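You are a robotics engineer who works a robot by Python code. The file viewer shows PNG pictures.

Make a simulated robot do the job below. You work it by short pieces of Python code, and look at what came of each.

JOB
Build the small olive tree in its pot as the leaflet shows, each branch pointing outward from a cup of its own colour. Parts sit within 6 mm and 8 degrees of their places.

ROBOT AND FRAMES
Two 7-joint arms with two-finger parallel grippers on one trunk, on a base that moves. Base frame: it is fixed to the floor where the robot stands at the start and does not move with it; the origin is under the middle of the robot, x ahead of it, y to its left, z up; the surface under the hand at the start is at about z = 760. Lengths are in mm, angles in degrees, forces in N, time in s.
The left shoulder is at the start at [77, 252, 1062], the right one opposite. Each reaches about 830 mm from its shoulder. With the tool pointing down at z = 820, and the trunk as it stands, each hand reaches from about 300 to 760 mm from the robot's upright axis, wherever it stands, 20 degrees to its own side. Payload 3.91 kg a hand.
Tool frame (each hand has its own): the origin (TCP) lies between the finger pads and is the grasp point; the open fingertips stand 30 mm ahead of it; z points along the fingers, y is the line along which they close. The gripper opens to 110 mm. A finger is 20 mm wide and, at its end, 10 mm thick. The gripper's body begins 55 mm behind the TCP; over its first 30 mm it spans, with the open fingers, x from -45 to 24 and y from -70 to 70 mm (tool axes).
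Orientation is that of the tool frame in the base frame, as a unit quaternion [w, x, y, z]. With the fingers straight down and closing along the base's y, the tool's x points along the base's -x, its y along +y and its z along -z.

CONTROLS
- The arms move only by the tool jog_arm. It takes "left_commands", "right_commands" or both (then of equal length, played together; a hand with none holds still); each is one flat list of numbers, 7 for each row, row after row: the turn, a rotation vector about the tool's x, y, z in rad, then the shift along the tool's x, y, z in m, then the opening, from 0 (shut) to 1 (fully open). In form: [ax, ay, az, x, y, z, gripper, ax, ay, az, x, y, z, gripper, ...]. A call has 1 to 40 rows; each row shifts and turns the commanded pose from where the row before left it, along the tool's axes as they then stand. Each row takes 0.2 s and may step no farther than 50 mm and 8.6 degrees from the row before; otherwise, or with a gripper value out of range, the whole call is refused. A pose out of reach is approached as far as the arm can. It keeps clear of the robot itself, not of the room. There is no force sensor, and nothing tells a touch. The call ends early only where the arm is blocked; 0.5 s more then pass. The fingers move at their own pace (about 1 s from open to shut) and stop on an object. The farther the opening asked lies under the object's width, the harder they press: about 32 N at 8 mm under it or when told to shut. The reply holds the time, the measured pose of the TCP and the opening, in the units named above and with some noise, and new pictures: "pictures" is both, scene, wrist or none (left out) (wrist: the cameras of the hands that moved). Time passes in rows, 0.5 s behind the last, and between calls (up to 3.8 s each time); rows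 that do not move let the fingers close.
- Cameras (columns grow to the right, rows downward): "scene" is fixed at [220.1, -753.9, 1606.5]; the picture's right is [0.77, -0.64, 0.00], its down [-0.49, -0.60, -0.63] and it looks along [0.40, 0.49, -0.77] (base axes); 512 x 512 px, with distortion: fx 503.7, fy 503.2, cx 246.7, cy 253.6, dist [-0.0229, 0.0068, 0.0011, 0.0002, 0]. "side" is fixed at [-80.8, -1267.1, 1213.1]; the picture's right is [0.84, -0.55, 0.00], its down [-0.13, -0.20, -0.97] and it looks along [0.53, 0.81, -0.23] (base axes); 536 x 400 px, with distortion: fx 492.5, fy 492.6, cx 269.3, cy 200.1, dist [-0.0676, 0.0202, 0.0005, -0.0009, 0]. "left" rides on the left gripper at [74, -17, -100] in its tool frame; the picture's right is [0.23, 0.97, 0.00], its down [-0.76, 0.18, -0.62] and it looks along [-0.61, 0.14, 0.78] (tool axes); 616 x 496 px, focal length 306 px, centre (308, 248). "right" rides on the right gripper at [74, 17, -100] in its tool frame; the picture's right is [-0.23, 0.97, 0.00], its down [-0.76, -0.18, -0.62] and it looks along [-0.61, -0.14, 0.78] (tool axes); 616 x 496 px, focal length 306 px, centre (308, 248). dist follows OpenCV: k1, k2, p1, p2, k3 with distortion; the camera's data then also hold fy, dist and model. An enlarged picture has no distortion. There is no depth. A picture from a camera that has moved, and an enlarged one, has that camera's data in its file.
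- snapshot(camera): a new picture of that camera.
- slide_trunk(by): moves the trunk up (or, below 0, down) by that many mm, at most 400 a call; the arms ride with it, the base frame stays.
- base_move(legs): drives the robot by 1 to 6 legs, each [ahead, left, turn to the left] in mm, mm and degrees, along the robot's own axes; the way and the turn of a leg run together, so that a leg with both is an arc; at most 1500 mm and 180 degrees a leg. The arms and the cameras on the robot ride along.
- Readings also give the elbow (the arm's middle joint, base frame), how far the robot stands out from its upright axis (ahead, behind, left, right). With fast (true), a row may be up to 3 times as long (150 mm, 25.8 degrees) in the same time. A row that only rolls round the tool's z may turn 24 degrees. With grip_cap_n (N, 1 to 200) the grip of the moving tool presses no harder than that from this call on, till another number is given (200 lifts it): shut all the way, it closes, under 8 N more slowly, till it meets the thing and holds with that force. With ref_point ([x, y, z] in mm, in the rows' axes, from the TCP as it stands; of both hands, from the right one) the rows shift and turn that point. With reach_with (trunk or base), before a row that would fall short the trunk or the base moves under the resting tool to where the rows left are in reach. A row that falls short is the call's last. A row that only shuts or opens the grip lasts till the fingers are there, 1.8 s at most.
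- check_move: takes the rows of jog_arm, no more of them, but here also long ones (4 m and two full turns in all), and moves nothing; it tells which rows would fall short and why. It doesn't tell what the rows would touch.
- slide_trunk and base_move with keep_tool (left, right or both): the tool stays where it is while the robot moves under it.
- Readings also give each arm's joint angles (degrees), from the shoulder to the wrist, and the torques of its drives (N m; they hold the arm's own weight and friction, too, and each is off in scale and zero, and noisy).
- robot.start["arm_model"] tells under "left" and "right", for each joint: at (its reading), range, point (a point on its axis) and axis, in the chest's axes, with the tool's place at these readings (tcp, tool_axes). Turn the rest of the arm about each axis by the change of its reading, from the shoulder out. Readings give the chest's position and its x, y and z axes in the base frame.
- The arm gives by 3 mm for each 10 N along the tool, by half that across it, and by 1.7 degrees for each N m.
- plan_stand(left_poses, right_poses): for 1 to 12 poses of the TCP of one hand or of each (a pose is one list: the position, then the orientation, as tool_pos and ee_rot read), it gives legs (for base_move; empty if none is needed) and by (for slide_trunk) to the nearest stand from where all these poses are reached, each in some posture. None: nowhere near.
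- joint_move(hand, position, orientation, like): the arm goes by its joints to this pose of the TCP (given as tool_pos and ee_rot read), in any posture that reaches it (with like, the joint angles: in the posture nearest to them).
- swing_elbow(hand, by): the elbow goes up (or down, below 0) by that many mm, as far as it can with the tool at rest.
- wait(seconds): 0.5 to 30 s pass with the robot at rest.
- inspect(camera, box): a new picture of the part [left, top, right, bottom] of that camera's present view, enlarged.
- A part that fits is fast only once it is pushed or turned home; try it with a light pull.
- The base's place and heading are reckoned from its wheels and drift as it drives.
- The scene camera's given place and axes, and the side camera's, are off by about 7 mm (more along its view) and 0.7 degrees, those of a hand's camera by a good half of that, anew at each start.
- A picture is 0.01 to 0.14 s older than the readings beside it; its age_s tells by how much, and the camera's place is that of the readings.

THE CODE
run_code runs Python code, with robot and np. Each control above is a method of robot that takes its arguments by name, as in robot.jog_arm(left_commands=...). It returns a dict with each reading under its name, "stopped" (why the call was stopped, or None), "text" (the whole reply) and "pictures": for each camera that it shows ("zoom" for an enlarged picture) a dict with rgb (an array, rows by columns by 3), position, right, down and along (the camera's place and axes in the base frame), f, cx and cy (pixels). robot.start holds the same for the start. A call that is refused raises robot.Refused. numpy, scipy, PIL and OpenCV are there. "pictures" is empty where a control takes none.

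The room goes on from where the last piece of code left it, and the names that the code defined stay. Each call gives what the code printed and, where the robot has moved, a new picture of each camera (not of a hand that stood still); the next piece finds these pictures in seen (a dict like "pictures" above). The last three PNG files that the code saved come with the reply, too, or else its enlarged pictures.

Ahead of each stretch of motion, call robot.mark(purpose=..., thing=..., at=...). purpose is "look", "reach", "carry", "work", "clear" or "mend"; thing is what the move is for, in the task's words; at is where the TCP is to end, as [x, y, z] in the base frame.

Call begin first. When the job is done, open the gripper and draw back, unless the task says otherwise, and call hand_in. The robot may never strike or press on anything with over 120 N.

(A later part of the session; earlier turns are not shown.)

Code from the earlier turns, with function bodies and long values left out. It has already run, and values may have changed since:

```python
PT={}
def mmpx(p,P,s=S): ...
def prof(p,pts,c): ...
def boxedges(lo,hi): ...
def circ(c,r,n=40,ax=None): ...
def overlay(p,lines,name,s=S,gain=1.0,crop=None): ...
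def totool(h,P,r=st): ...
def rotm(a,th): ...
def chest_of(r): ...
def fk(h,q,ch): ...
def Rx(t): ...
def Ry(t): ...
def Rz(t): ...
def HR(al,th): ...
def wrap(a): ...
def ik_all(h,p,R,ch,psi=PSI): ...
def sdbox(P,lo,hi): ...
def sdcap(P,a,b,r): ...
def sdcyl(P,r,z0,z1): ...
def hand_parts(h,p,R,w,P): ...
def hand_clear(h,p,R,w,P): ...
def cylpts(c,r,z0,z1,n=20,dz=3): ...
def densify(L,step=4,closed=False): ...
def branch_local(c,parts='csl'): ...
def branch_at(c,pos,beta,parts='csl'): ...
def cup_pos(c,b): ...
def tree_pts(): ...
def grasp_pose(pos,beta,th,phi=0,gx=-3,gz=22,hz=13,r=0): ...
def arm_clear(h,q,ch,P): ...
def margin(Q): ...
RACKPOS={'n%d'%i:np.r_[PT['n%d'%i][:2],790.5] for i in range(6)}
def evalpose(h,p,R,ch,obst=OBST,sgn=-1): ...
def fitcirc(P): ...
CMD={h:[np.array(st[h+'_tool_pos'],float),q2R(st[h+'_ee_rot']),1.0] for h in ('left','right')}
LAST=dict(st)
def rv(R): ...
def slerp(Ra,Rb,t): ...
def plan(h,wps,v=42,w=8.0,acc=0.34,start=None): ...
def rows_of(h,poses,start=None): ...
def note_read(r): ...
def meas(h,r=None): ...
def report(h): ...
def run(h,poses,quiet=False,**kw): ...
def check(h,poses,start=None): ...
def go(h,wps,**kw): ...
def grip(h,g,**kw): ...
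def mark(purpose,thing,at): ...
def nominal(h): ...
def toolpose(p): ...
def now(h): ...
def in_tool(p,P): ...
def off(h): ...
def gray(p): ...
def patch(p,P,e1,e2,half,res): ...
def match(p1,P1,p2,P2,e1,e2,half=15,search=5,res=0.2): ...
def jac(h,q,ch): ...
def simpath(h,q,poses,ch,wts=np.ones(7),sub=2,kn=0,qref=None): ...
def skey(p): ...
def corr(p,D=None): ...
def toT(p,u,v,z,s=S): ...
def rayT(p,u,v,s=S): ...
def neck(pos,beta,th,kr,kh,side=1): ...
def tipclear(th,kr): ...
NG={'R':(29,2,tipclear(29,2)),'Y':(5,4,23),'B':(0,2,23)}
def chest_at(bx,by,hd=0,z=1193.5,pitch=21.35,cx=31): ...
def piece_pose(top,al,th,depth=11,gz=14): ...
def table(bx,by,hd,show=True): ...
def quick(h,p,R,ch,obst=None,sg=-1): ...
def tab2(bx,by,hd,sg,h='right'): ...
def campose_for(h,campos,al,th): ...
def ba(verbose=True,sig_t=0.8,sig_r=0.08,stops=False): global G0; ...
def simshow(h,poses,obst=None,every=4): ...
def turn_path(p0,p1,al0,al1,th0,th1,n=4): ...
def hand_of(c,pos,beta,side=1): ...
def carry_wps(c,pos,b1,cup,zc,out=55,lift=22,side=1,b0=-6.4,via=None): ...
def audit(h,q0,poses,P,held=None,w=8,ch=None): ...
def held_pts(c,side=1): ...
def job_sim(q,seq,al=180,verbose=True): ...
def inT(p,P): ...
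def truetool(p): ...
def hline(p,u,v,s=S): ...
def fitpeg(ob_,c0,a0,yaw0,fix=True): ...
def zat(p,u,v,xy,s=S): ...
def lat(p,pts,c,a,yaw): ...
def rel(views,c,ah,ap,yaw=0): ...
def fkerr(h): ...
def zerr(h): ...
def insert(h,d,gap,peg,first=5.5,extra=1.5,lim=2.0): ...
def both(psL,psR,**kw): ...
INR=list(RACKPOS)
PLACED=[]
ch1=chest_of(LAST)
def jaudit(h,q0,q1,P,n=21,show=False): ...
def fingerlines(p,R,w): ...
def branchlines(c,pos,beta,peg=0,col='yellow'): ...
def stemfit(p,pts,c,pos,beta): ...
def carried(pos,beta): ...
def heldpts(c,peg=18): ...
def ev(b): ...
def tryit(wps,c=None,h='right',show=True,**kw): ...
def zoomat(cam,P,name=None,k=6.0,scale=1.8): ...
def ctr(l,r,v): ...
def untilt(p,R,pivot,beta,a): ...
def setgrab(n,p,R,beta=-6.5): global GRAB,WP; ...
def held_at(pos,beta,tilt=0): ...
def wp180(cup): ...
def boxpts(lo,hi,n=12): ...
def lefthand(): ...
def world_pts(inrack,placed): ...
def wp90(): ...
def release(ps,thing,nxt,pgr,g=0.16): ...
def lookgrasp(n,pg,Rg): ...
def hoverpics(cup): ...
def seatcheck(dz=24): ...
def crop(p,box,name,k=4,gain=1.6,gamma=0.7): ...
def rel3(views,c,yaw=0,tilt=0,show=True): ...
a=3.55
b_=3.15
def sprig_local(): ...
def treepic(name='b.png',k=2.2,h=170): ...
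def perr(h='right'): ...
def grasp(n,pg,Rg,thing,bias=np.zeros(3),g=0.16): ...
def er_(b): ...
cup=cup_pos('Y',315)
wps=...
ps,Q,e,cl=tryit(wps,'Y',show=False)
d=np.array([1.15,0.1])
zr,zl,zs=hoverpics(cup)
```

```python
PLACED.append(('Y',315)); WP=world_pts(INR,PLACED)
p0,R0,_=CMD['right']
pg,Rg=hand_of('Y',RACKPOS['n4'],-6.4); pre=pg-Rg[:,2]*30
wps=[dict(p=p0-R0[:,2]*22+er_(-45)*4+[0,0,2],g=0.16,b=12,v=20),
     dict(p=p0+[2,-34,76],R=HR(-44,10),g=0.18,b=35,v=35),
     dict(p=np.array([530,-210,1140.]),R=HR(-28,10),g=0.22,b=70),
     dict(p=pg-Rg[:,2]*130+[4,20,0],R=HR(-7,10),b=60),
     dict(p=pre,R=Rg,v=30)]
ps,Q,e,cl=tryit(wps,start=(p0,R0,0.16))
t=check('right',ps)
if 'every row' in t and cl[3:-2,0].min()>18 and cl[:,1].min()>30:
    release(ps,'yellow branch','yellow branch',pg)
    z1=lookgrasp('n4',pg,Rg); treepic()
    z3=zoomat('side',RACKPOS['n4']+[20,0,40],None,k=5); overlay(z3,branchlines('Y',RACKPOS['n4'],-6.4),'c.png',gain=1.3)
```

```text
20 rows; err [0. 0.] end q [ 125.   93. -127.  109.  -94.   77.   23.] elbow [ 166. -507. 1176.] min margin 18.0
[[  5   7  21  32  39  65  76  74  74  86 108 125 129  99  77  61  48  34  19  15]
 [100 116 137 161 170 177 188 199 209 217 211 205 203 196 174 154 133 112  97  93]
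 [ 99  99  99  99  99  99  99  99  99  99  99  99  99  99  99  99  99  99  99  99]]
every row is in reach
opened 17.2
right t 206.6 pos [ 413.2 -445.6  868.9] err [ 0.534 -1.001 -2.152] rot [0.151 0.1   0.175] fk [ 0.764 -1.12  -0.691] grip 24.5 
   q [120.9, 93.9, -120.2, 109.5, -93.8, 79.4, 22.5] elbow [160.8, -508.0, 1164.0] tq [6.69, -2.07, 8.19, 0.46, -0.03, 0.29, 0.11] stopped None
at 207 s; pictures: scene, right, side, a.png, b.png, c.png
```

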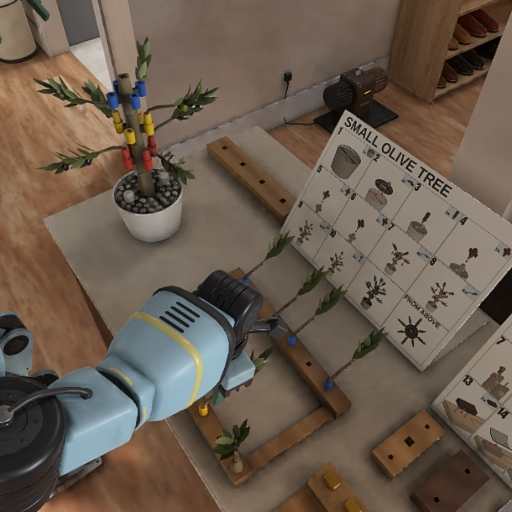

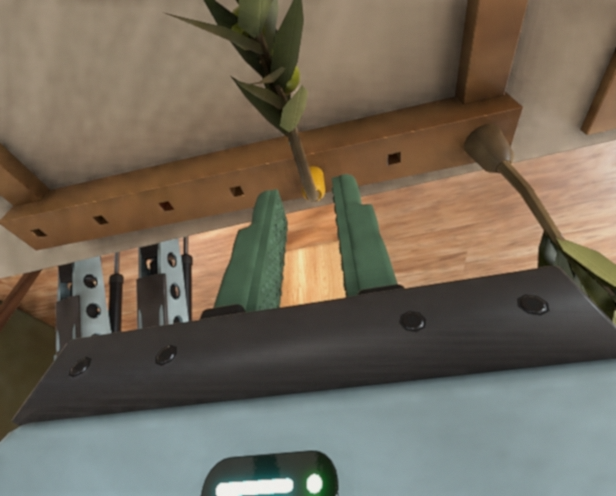

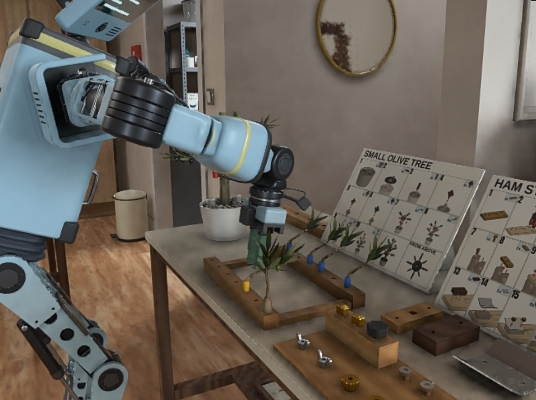

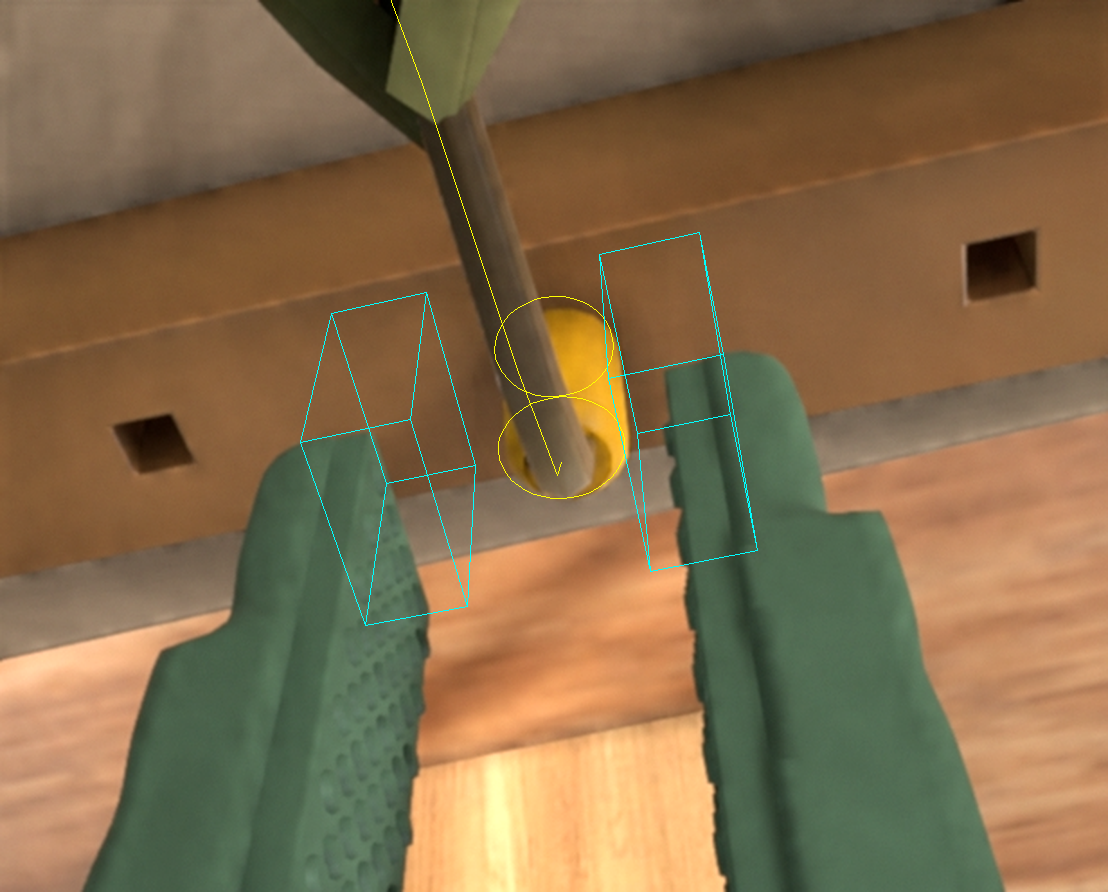

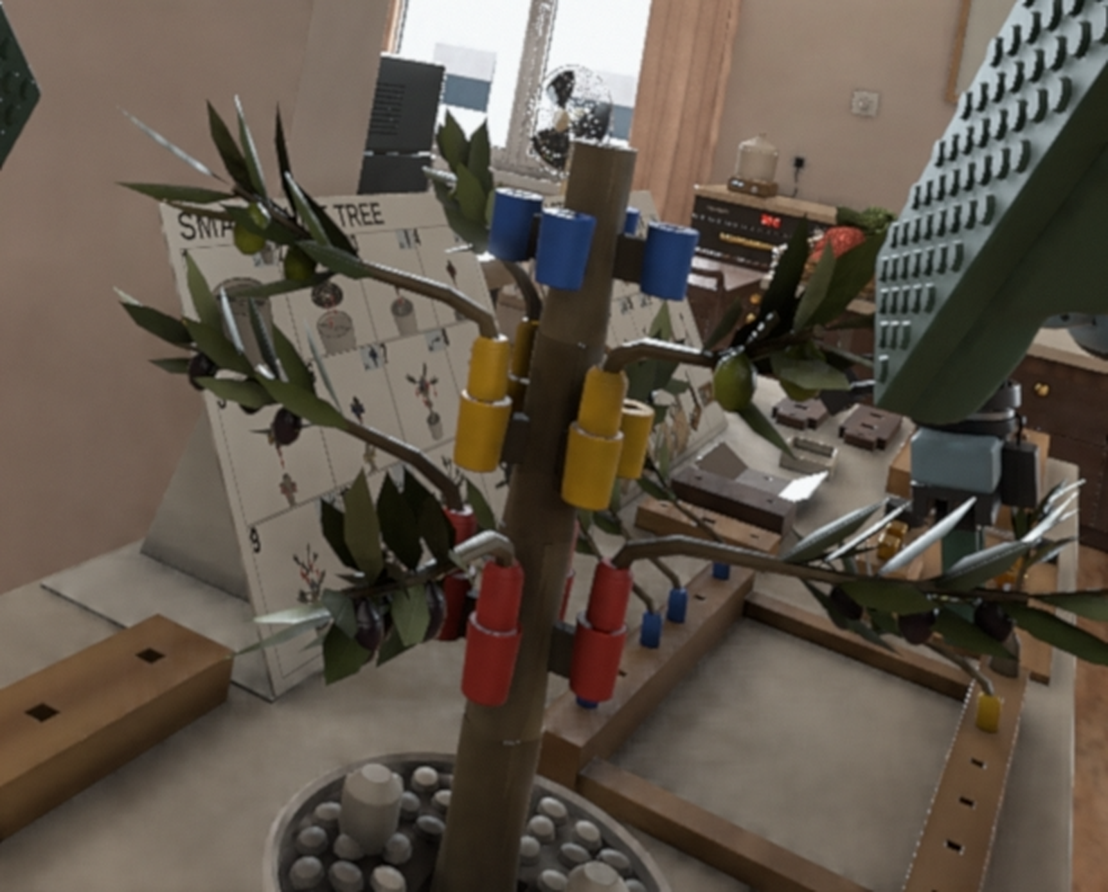

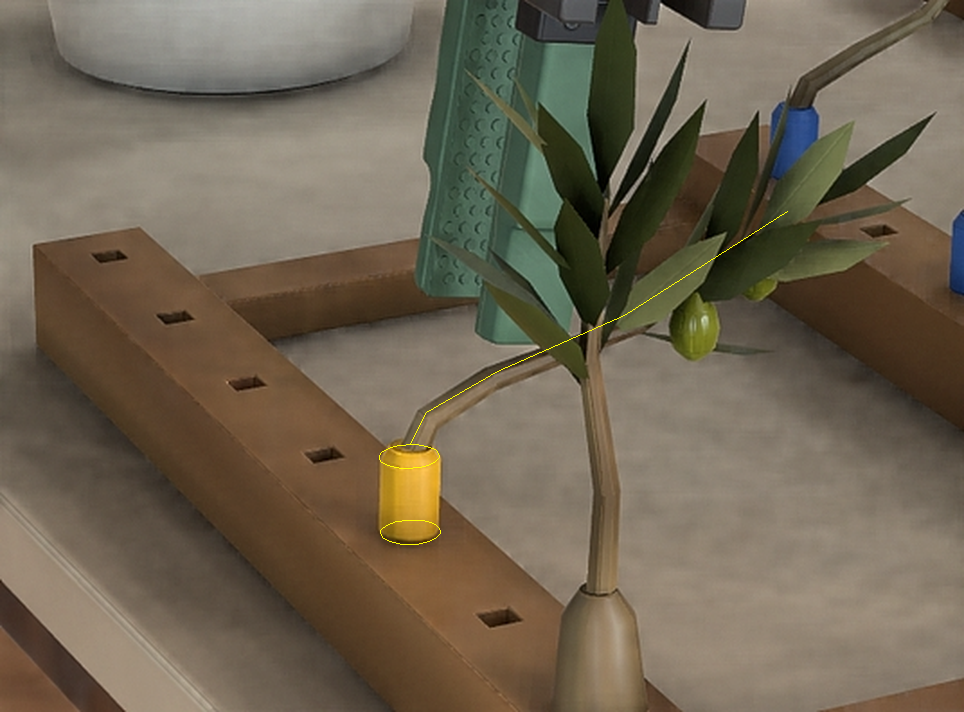

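```python
RACKPOS['n4']=RACKPOS['n4']+[0,-0.5,0]
pg,Rg=hand_of('Y',RACKPOS['n4'],-6.4)
grasp('n4',pg+[0,0,0.6],Rg,'yellow branch',bias=np.array([0,0.3,0.5]))
pos=RACKPOS['n4']; cup=cup_pos('Y',225); print(cup,PT['Y225'])
wps=[dict(p=CMD['right'][0]+[0,0,25],b=3,v=18),
     dict(held_at(pos+[6,8,70],2),b=40),
     dict(held_at([425,-380,950],60),b=70),
     dict(held_at([455,-290,1020],122),b=70),
     dict(held_at([478,-175,1062],182),b=60),
     dict(held_at(cup+er_(225)*55+[-2,-10,30],222,1.5),b=30),
     dict(held_at(cup+er_(225)*20+[0,0,24.5],225,1.5),b=10,v=25),
     dict(held_at(cup+er_(225)*2.2+[0,0,24],225,1.5),v=14)]
ps,Q,e,cl=tryit(wps,'Y')
t=check('right',ps)
H_=heldpts('Y')
def bodyclear(ps,Q,H_):
    out=[]
    for (p,R,g),q in zip(ps,Q):
        W_=H_@R.T+p; J=fk('right',q,ch1)[2]; out.append((W_[:,0].min(),min(sdcap(W_,J[1],J[3],70).min(),sdcap(W_,J[0],J[1],100).min(),sdcap(W_,J[3],J[4],70).min())))
    print(np.array(out).round(0).T.astype(int))
bodyclear(ps,Q,H_)
z3=zoomat('side',RACKPOS['n4']+[20,0,40],'c.png',k=6)
```

```text
arrival error [ 1.29 -0.39  0.71]
right t 208.5 pos [ 408.6 -444.4  842.6] err [ 2.011 -0.457  0.486] rot [0.151 0.1   0.175] fk [ 2.306 -0.585  1.   ] grip 5.2 
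   q [117.6, 92.4, -122.3, 108.4, -94.9, 74.0, 23.0] elbow [169.6, -507.0, 1165.5] tq [6.6, -0.54, 7.3, 0.33, 0.15, 0.41, 0.06] stopped None
[ 552.697  -17.539 1035.406] [ 552.638  -17.718 1035.361]
36 rows; err [0. 0.] end q [ 129.   36.  -93.  114.  -77.   84. -147.] elbow [ 425. -345. 1283.] min margin 6.0
[[ 39  39  50  72  85 101 117 128 138 127 120 119 119 124 133 129 126 126 129 122 113 105  99  96  95  94  92  87  80  76  76  70  48  27  14   8]
 [ 75  87 108 133 145 157 169 180 187 187 188 191 194 198 202 206 210 213 217 221 225 227 230 232 229 225 219 208 196 183 171 163 150 139 133 131]
 [ 78  88  95 103 105 109 117 125 118 105  96  92  91  93 100 112 120 124 129 127 115 103  93  85  77  72  68  64  58  55  55  56  34  13   6   7]]
every row is in reach
[[381 381 384 389 392 395 400 404 407 412 416 420 425 425 420 407 394 382 372 363 356 348 343 340 339 341 345 352 362 375 390 404 418 434 443 448]
 [260 254 245 231 226 220 215 210 206 202 200 197 196 195 195 184 168 154 142 130 119 110 103  98  96  96  99 105 114 123 130 133 133 133 133 133]]
at 209 s; pictures: scene, right, side, c.png
```

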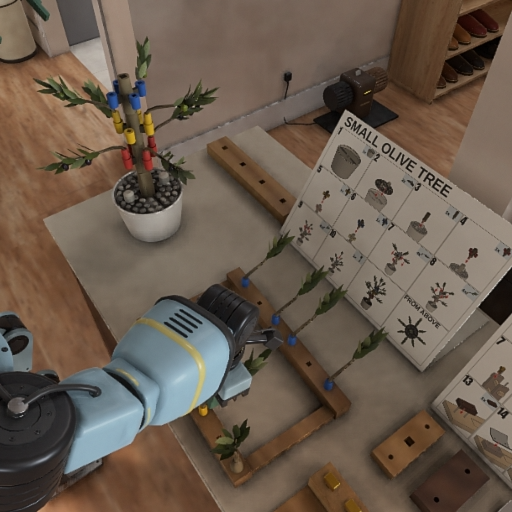

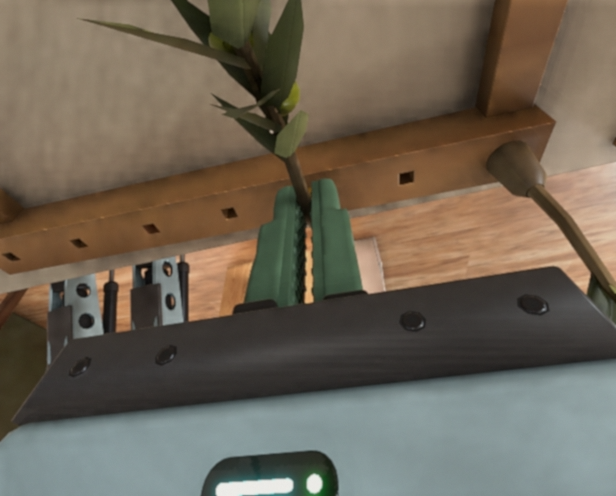

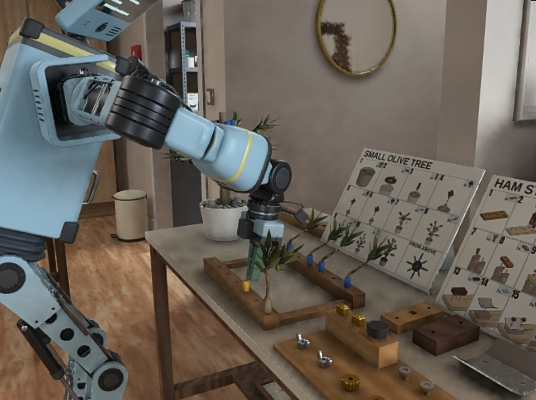

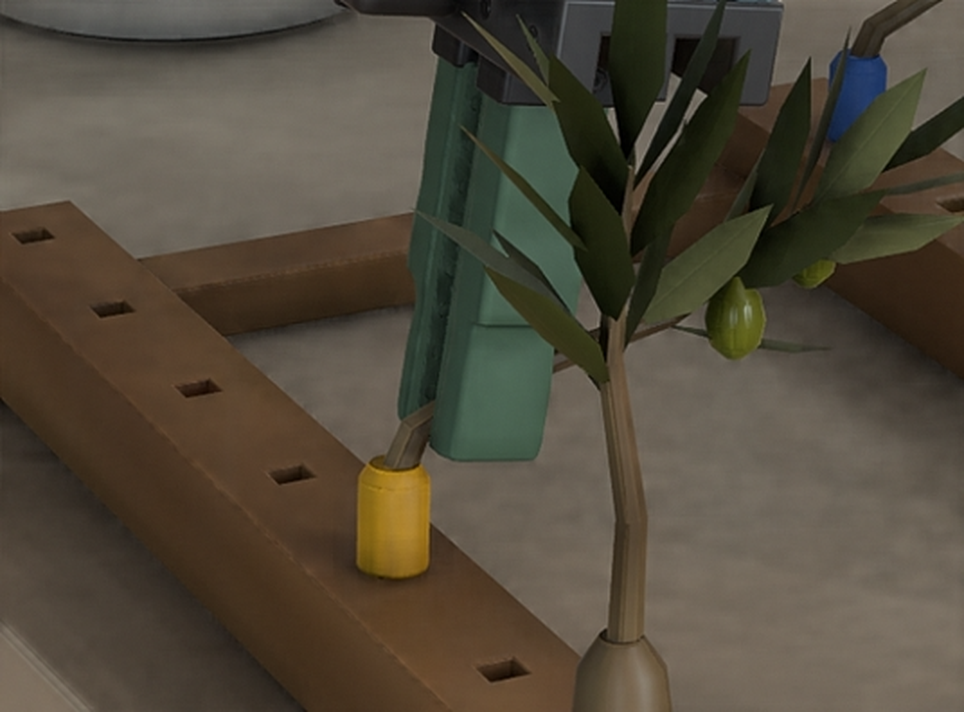

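```python
wps[0]['p']=CMD['right'][0]+[1.5,-0.2,25]
wps[-1]=dict(held_at(cup+er_(225)*3.1+[0,0,24.3],225,1.5),v=14)
ps,Q,e,cl=tryit(wps,'Y',show=False)
mark('carry','yellow branch',ps[-1][0]); run('right',ps)
zr,zl,zs=hoverpics(cup); seatcheck()
```

```text
right t 216.2 pos [ 538.7  -32.2 1112.7] err [0.673 0.056 0.105] rot [ 0.149  0.115 -0.032] fk [0.829 1.221 0.913] grip 5.2 
   q [129.1, 36.2, -90.1, 113.6, -77.3, 86.4, -147.0] elbow [426.7, -342.6, 1270.7] tq [15.43, 0.1, 8.2, -2.4, -0.11, -0.05, 0.08] stopped None
[[  6.   8.   9.]
 [132. 120. 109.]] [25. 25. 26.]
at 216 s; pictures: scene, right, side, a.png, b.png, c.png
```

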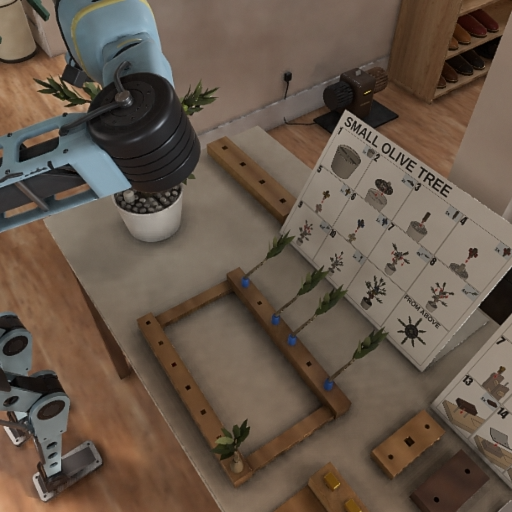

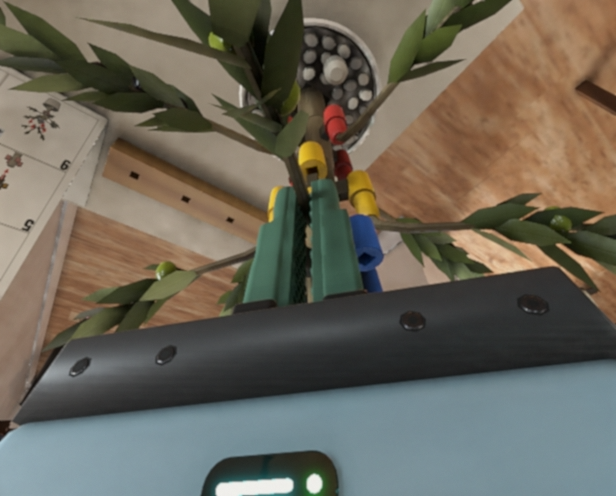

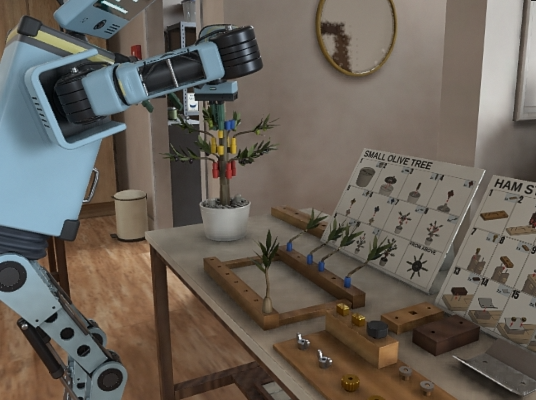

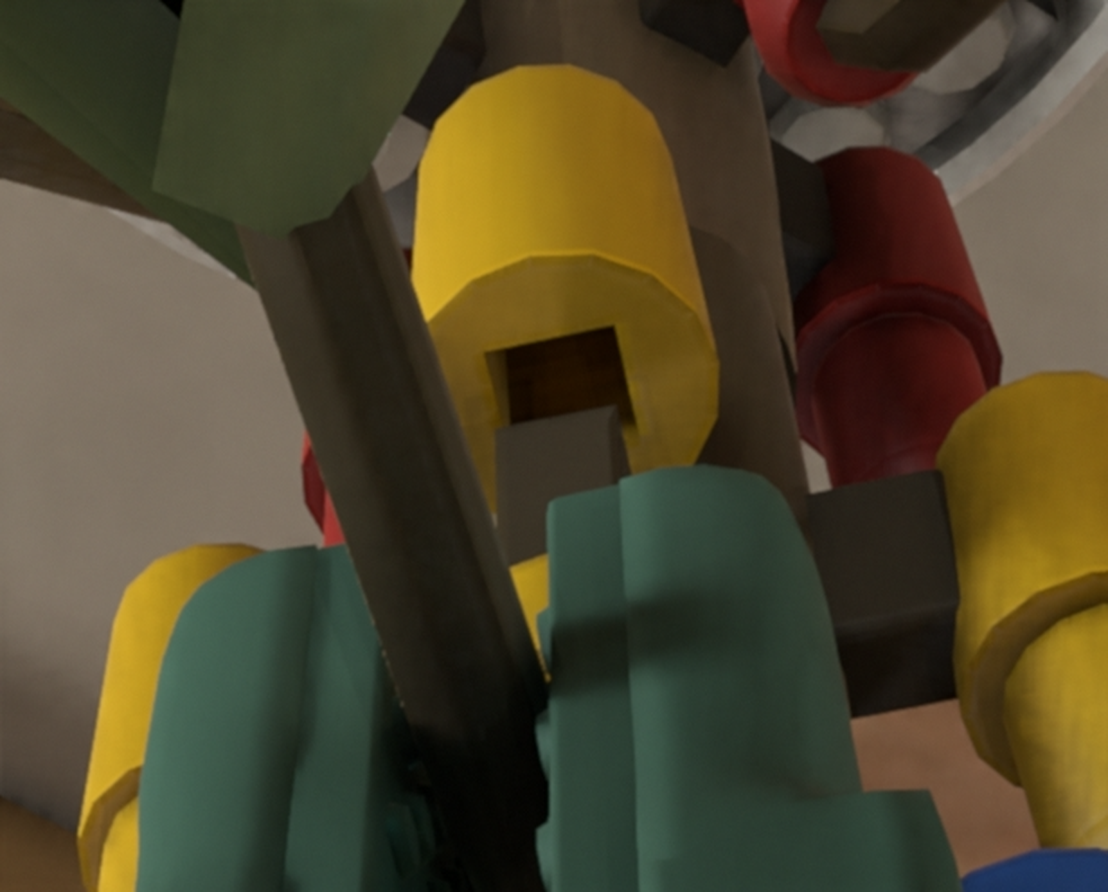

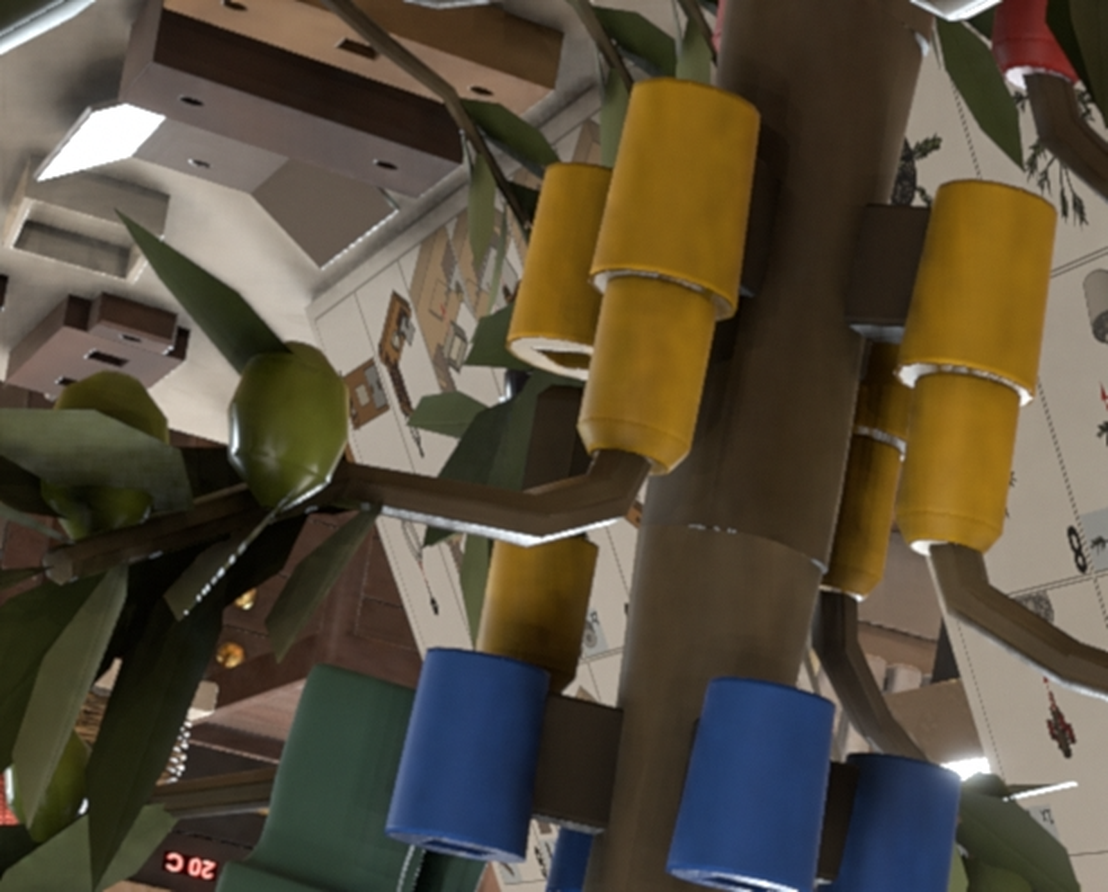

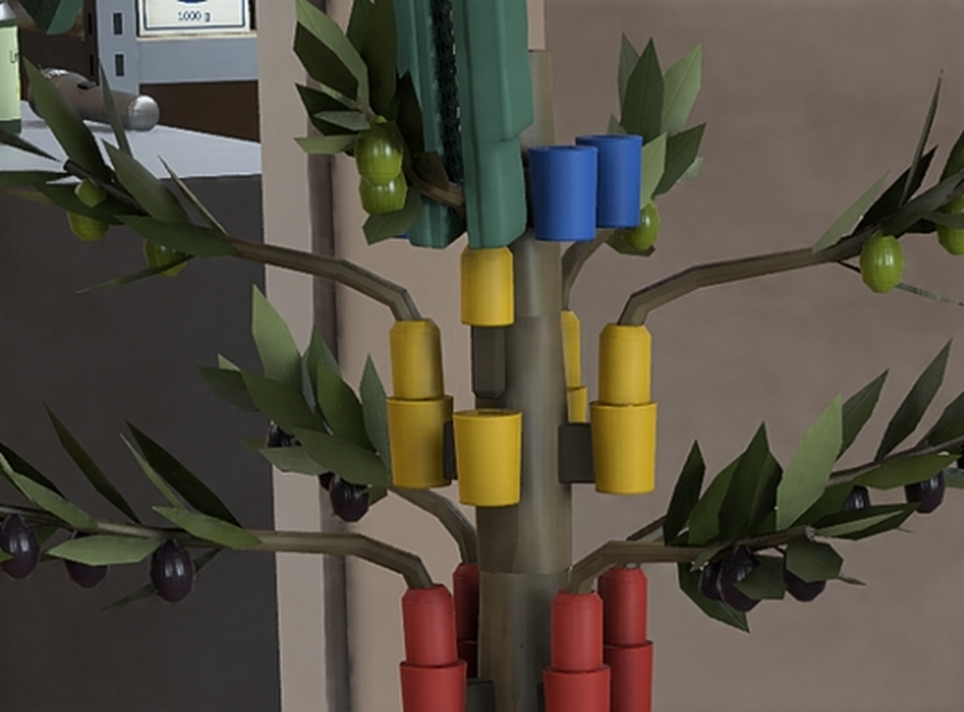

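```python
d,gap=rel3([(zr,[(484,352,(a,a,0)),(614,326,(a,-a,0))],[(495,431,(b_,b_,-18.5)),(615,405,(b_,-b_,-18.5))],1),
      (zl,[(540,351,(a,-a,0))],[(535,None,(b_,-b_,-17.5))],0.6),
      (zs,[(488,413,(0,0,0))],[(None,323,(0,0,0)),(None,395,(0,0,-19.5)),(488.5,None,(0,0,-17))],1)],cup,225)
```

```text
d [0.72 0.54] gap 24.18 res [ 0.32 -0.25 -0.21 -0.15  0.51 -0.29  0.02  0.05] sd [0.68 0.81 0.72]
at 216 s; pictures: none, as the robot has not moved
```

```python
d=np.array([0.55,0.4])
mark('carry','yellow branch',CMD['right'][0]+[-d[0],-d[1],-24.1])
ok=insert('right',d,24.1,19.5,first=4.5,extra=0.0,lim=1.8)
zr,zl,zs=hoverpics(cup)
```

```text
right t 217.3 pos [ 537.3  -33.2 1104.5] err [-0.177 -0.544  1.005] rot [ 0.149  0.115 -0.032] fk [-0.595  0.168  0.923] grip 5.2 
   q [128.3, 36.6, -90.6, 114.6, -78.3, 85.8, -146.6] elbow [428.2, -347.1, 1267.1] tq [15.51, 0.17, 8.28, -2.24, -0.04, 0.06, 0.12] stopped None
lag 0.23
right t 218.5 pos [ 538.9  -32.4 1088.8] err [1.423 0.256 0.305] rot [ 0.149  0.115 -0.032] fk [0.224 0.065 0.609] grip 5.2 
   q [126.7, 36.8, -91.4, 115.3, -80.2, 84.6, -146.2] elbow [429.3, -347.2, 1260.8] tq [15.85, -0.38, 8.19, -2.04, 0.0, 0.17, 0.1] stopped None
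lag at seat -0.18
at 219 s; pictures: scene, right, side, a.png, b.png, c.png
```

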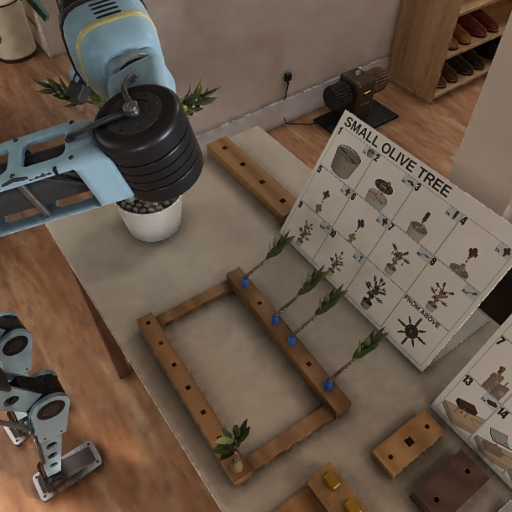

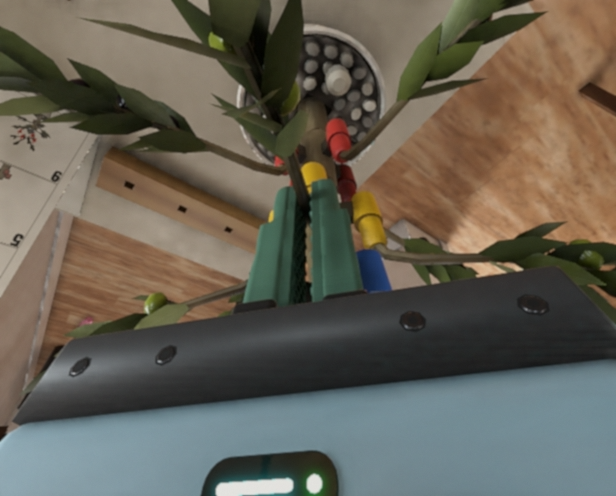

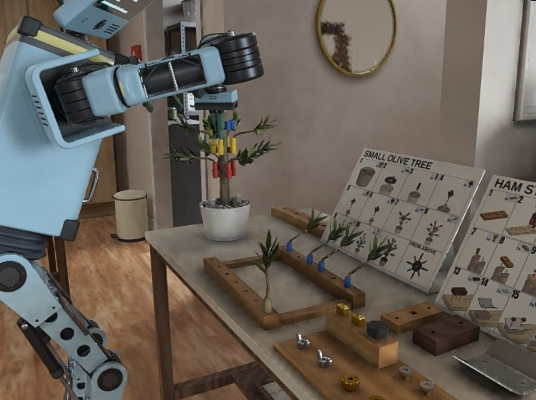

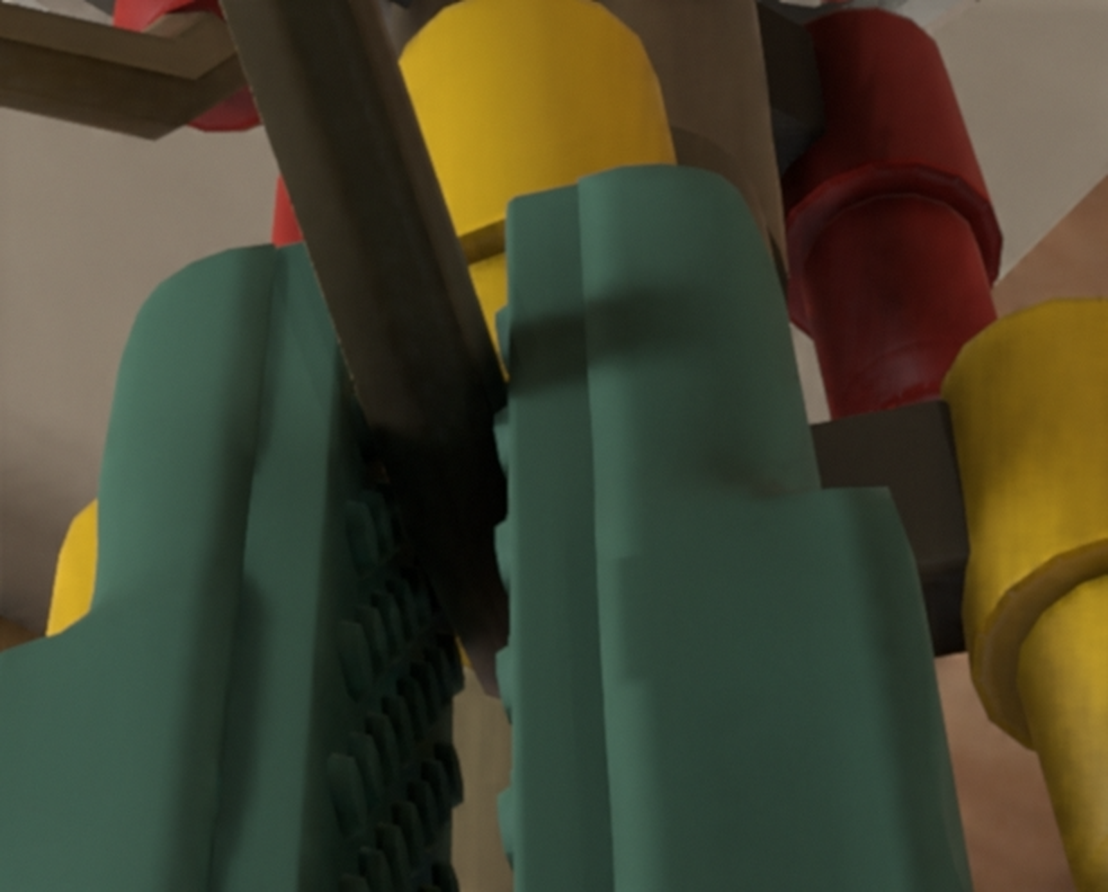

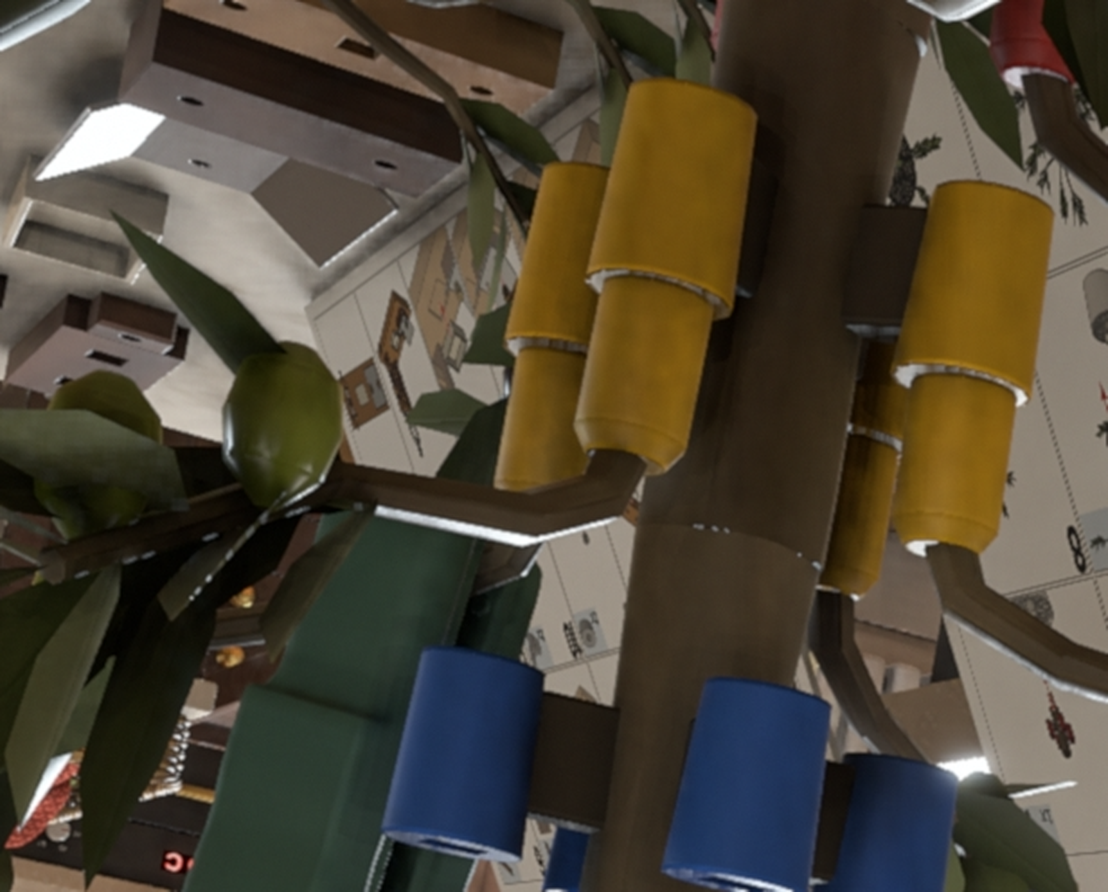

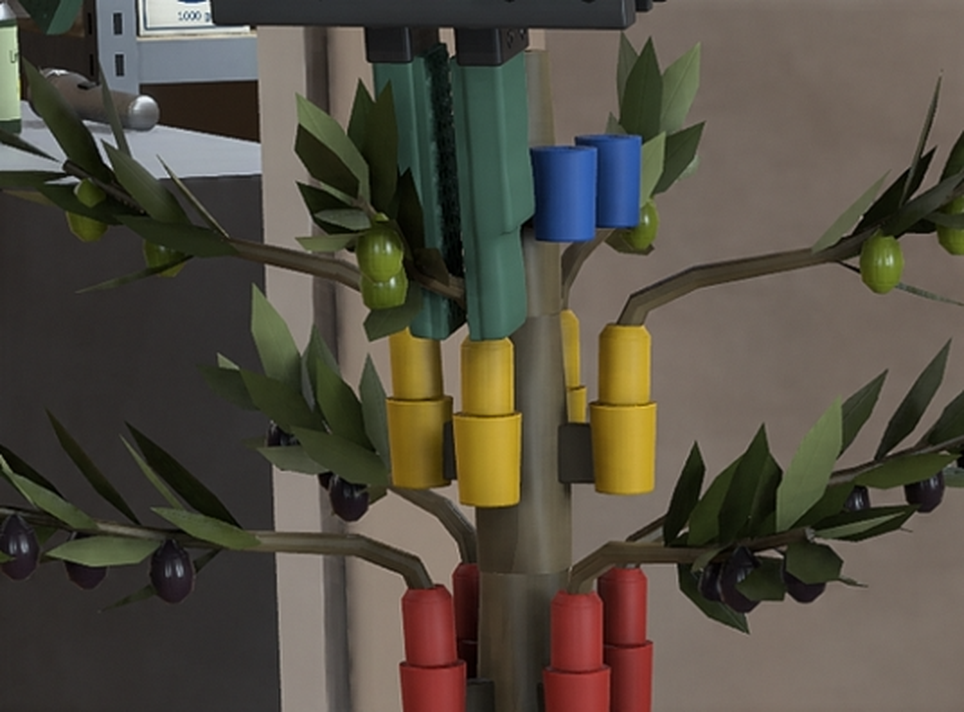

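```python
PLACED.append(('Y',225)); WP=world_pts(INR,PLACED)
NG['B']=(8,3,24)
p0,R0,_=CMD['right']
RACKPOS['f0']=RACKPOS['f0']+[-0.3,-0.5,0]
pg,Rg=hand_of('B',RACKPOS['f0'],-6.4); pre=pg-Rg[:,2]*30
print(hand_clear('right',pg,Rg,17.6,branch_at('B',RACKPOS['f0'],-6.4,'l')))
wps=[dict(p=p0-R0[:,2]*22+er_(225)*4+[0,0,2],g=0.16,b=12,v=20),
     dict(p=p0+[-12,-26,80],R=HR(215,10),g=0.18,b=35,v=35),
     dict(p=np.array([535,-165,1190.]),R=HR(155,9),g=0.22,b=60),
     dict(p=np.array([575,-265,1130.]),R=HR(90,8),g=0.22,b=70),
     dict(p=np.array([618,-290,1030.]),R=HR(28,8),g=0.22,b=60),
     dict(p=pg-Rg[:,2]*85+[-4,0,0],R=HR(-5,8),b=40),
     dict(p=pre,R=Rg,v=30)]
ps,Q,e,cl=tryit(wps,start=(p0,R0,0.16))
t=check('right',ps)
```

```text
{'fing': 22.4, 'body': 15.7, 'prot': 57.4, 'flange': 46.8, 'cam': 38.7}
35 rows; err [0. 0.] end q [ 112.   48. -116.   79.  -79.   72.   34.] elbow [ 396. -403. 1184.] min margin 14.0
[[  6   9  25  33  34  36  37  40  47  54  63  74  85  98 103  99  94  91  88  85  81  75  71  68  68  66  66  66  55  47  48  35  26  18  14]
 [ 96 112 135 161 168 174 180 186 188 190 190 189 188 186 183 180 178 176 174 172 170 168 160 151 142 134 126 117 105  96  89  76  56  44  41]
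 [ 99  99  99  99  99  99  99  99  99  99  99  99  99  99  99  99  99  99  99  99  99  99  99  99  99  99  99  99  99  99  99  99  99  99  99]]
every row is in reach
at 219 s; pictures: scene, side
```

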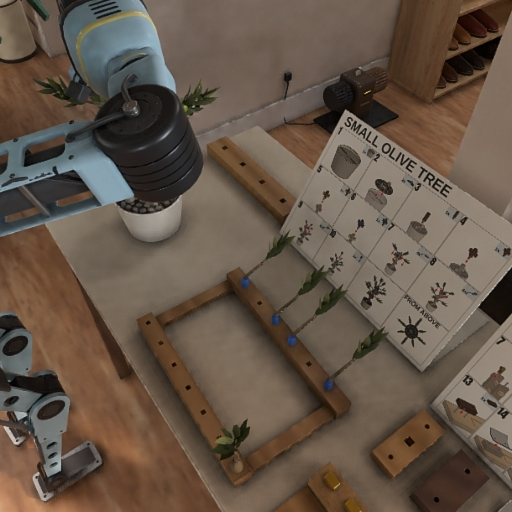

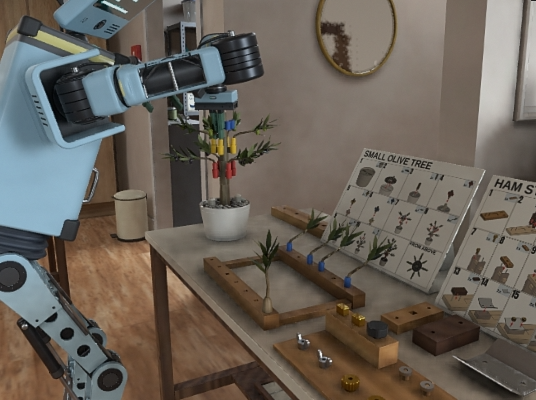

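```python
Q2,e2,cl2=audit('right',Q[-1],[(pg,Rg,0.16)],WP); print(cl2)
if cl2[0,1]>25:
    release(ps,'yellow branch','blue branch',pg)
    z1=lookgrasp('f0',pg,Rg); treepic()
    z3=zoomat('side',RACKPOS['f0']+[20,0,40],None,k=5); overlay(z3,branchlines('B',RACKPOS['f0'],-6.4),'c.png',gain=1.3)
    print(arm_clear('right',LAST['right_joint angles'],chest_of(LAST),WP))
```

```text
[[ 5.27  31.127 99.   ]]
opened 17.5
right t 226.6 pos [ 628.4 -285.3  871.7] err [0.236 1.189 0.476] rot [0.02  0.039 0.077] fk [ 1.408  1.428 -0.265] grip 23.0 
   q [112.9, 48.5, -115.6, 79.9, -79.4, 72.7, 34.6] elbow [395.6, -403.3, 1184.6] tq [17.63, 0.36, 8.08, -1.75, 0.17, 0.26, 0.08] stopped None
40.79288659872313
at 227 s; pictures: scene, right, side, a.png, b.png, c.png
```

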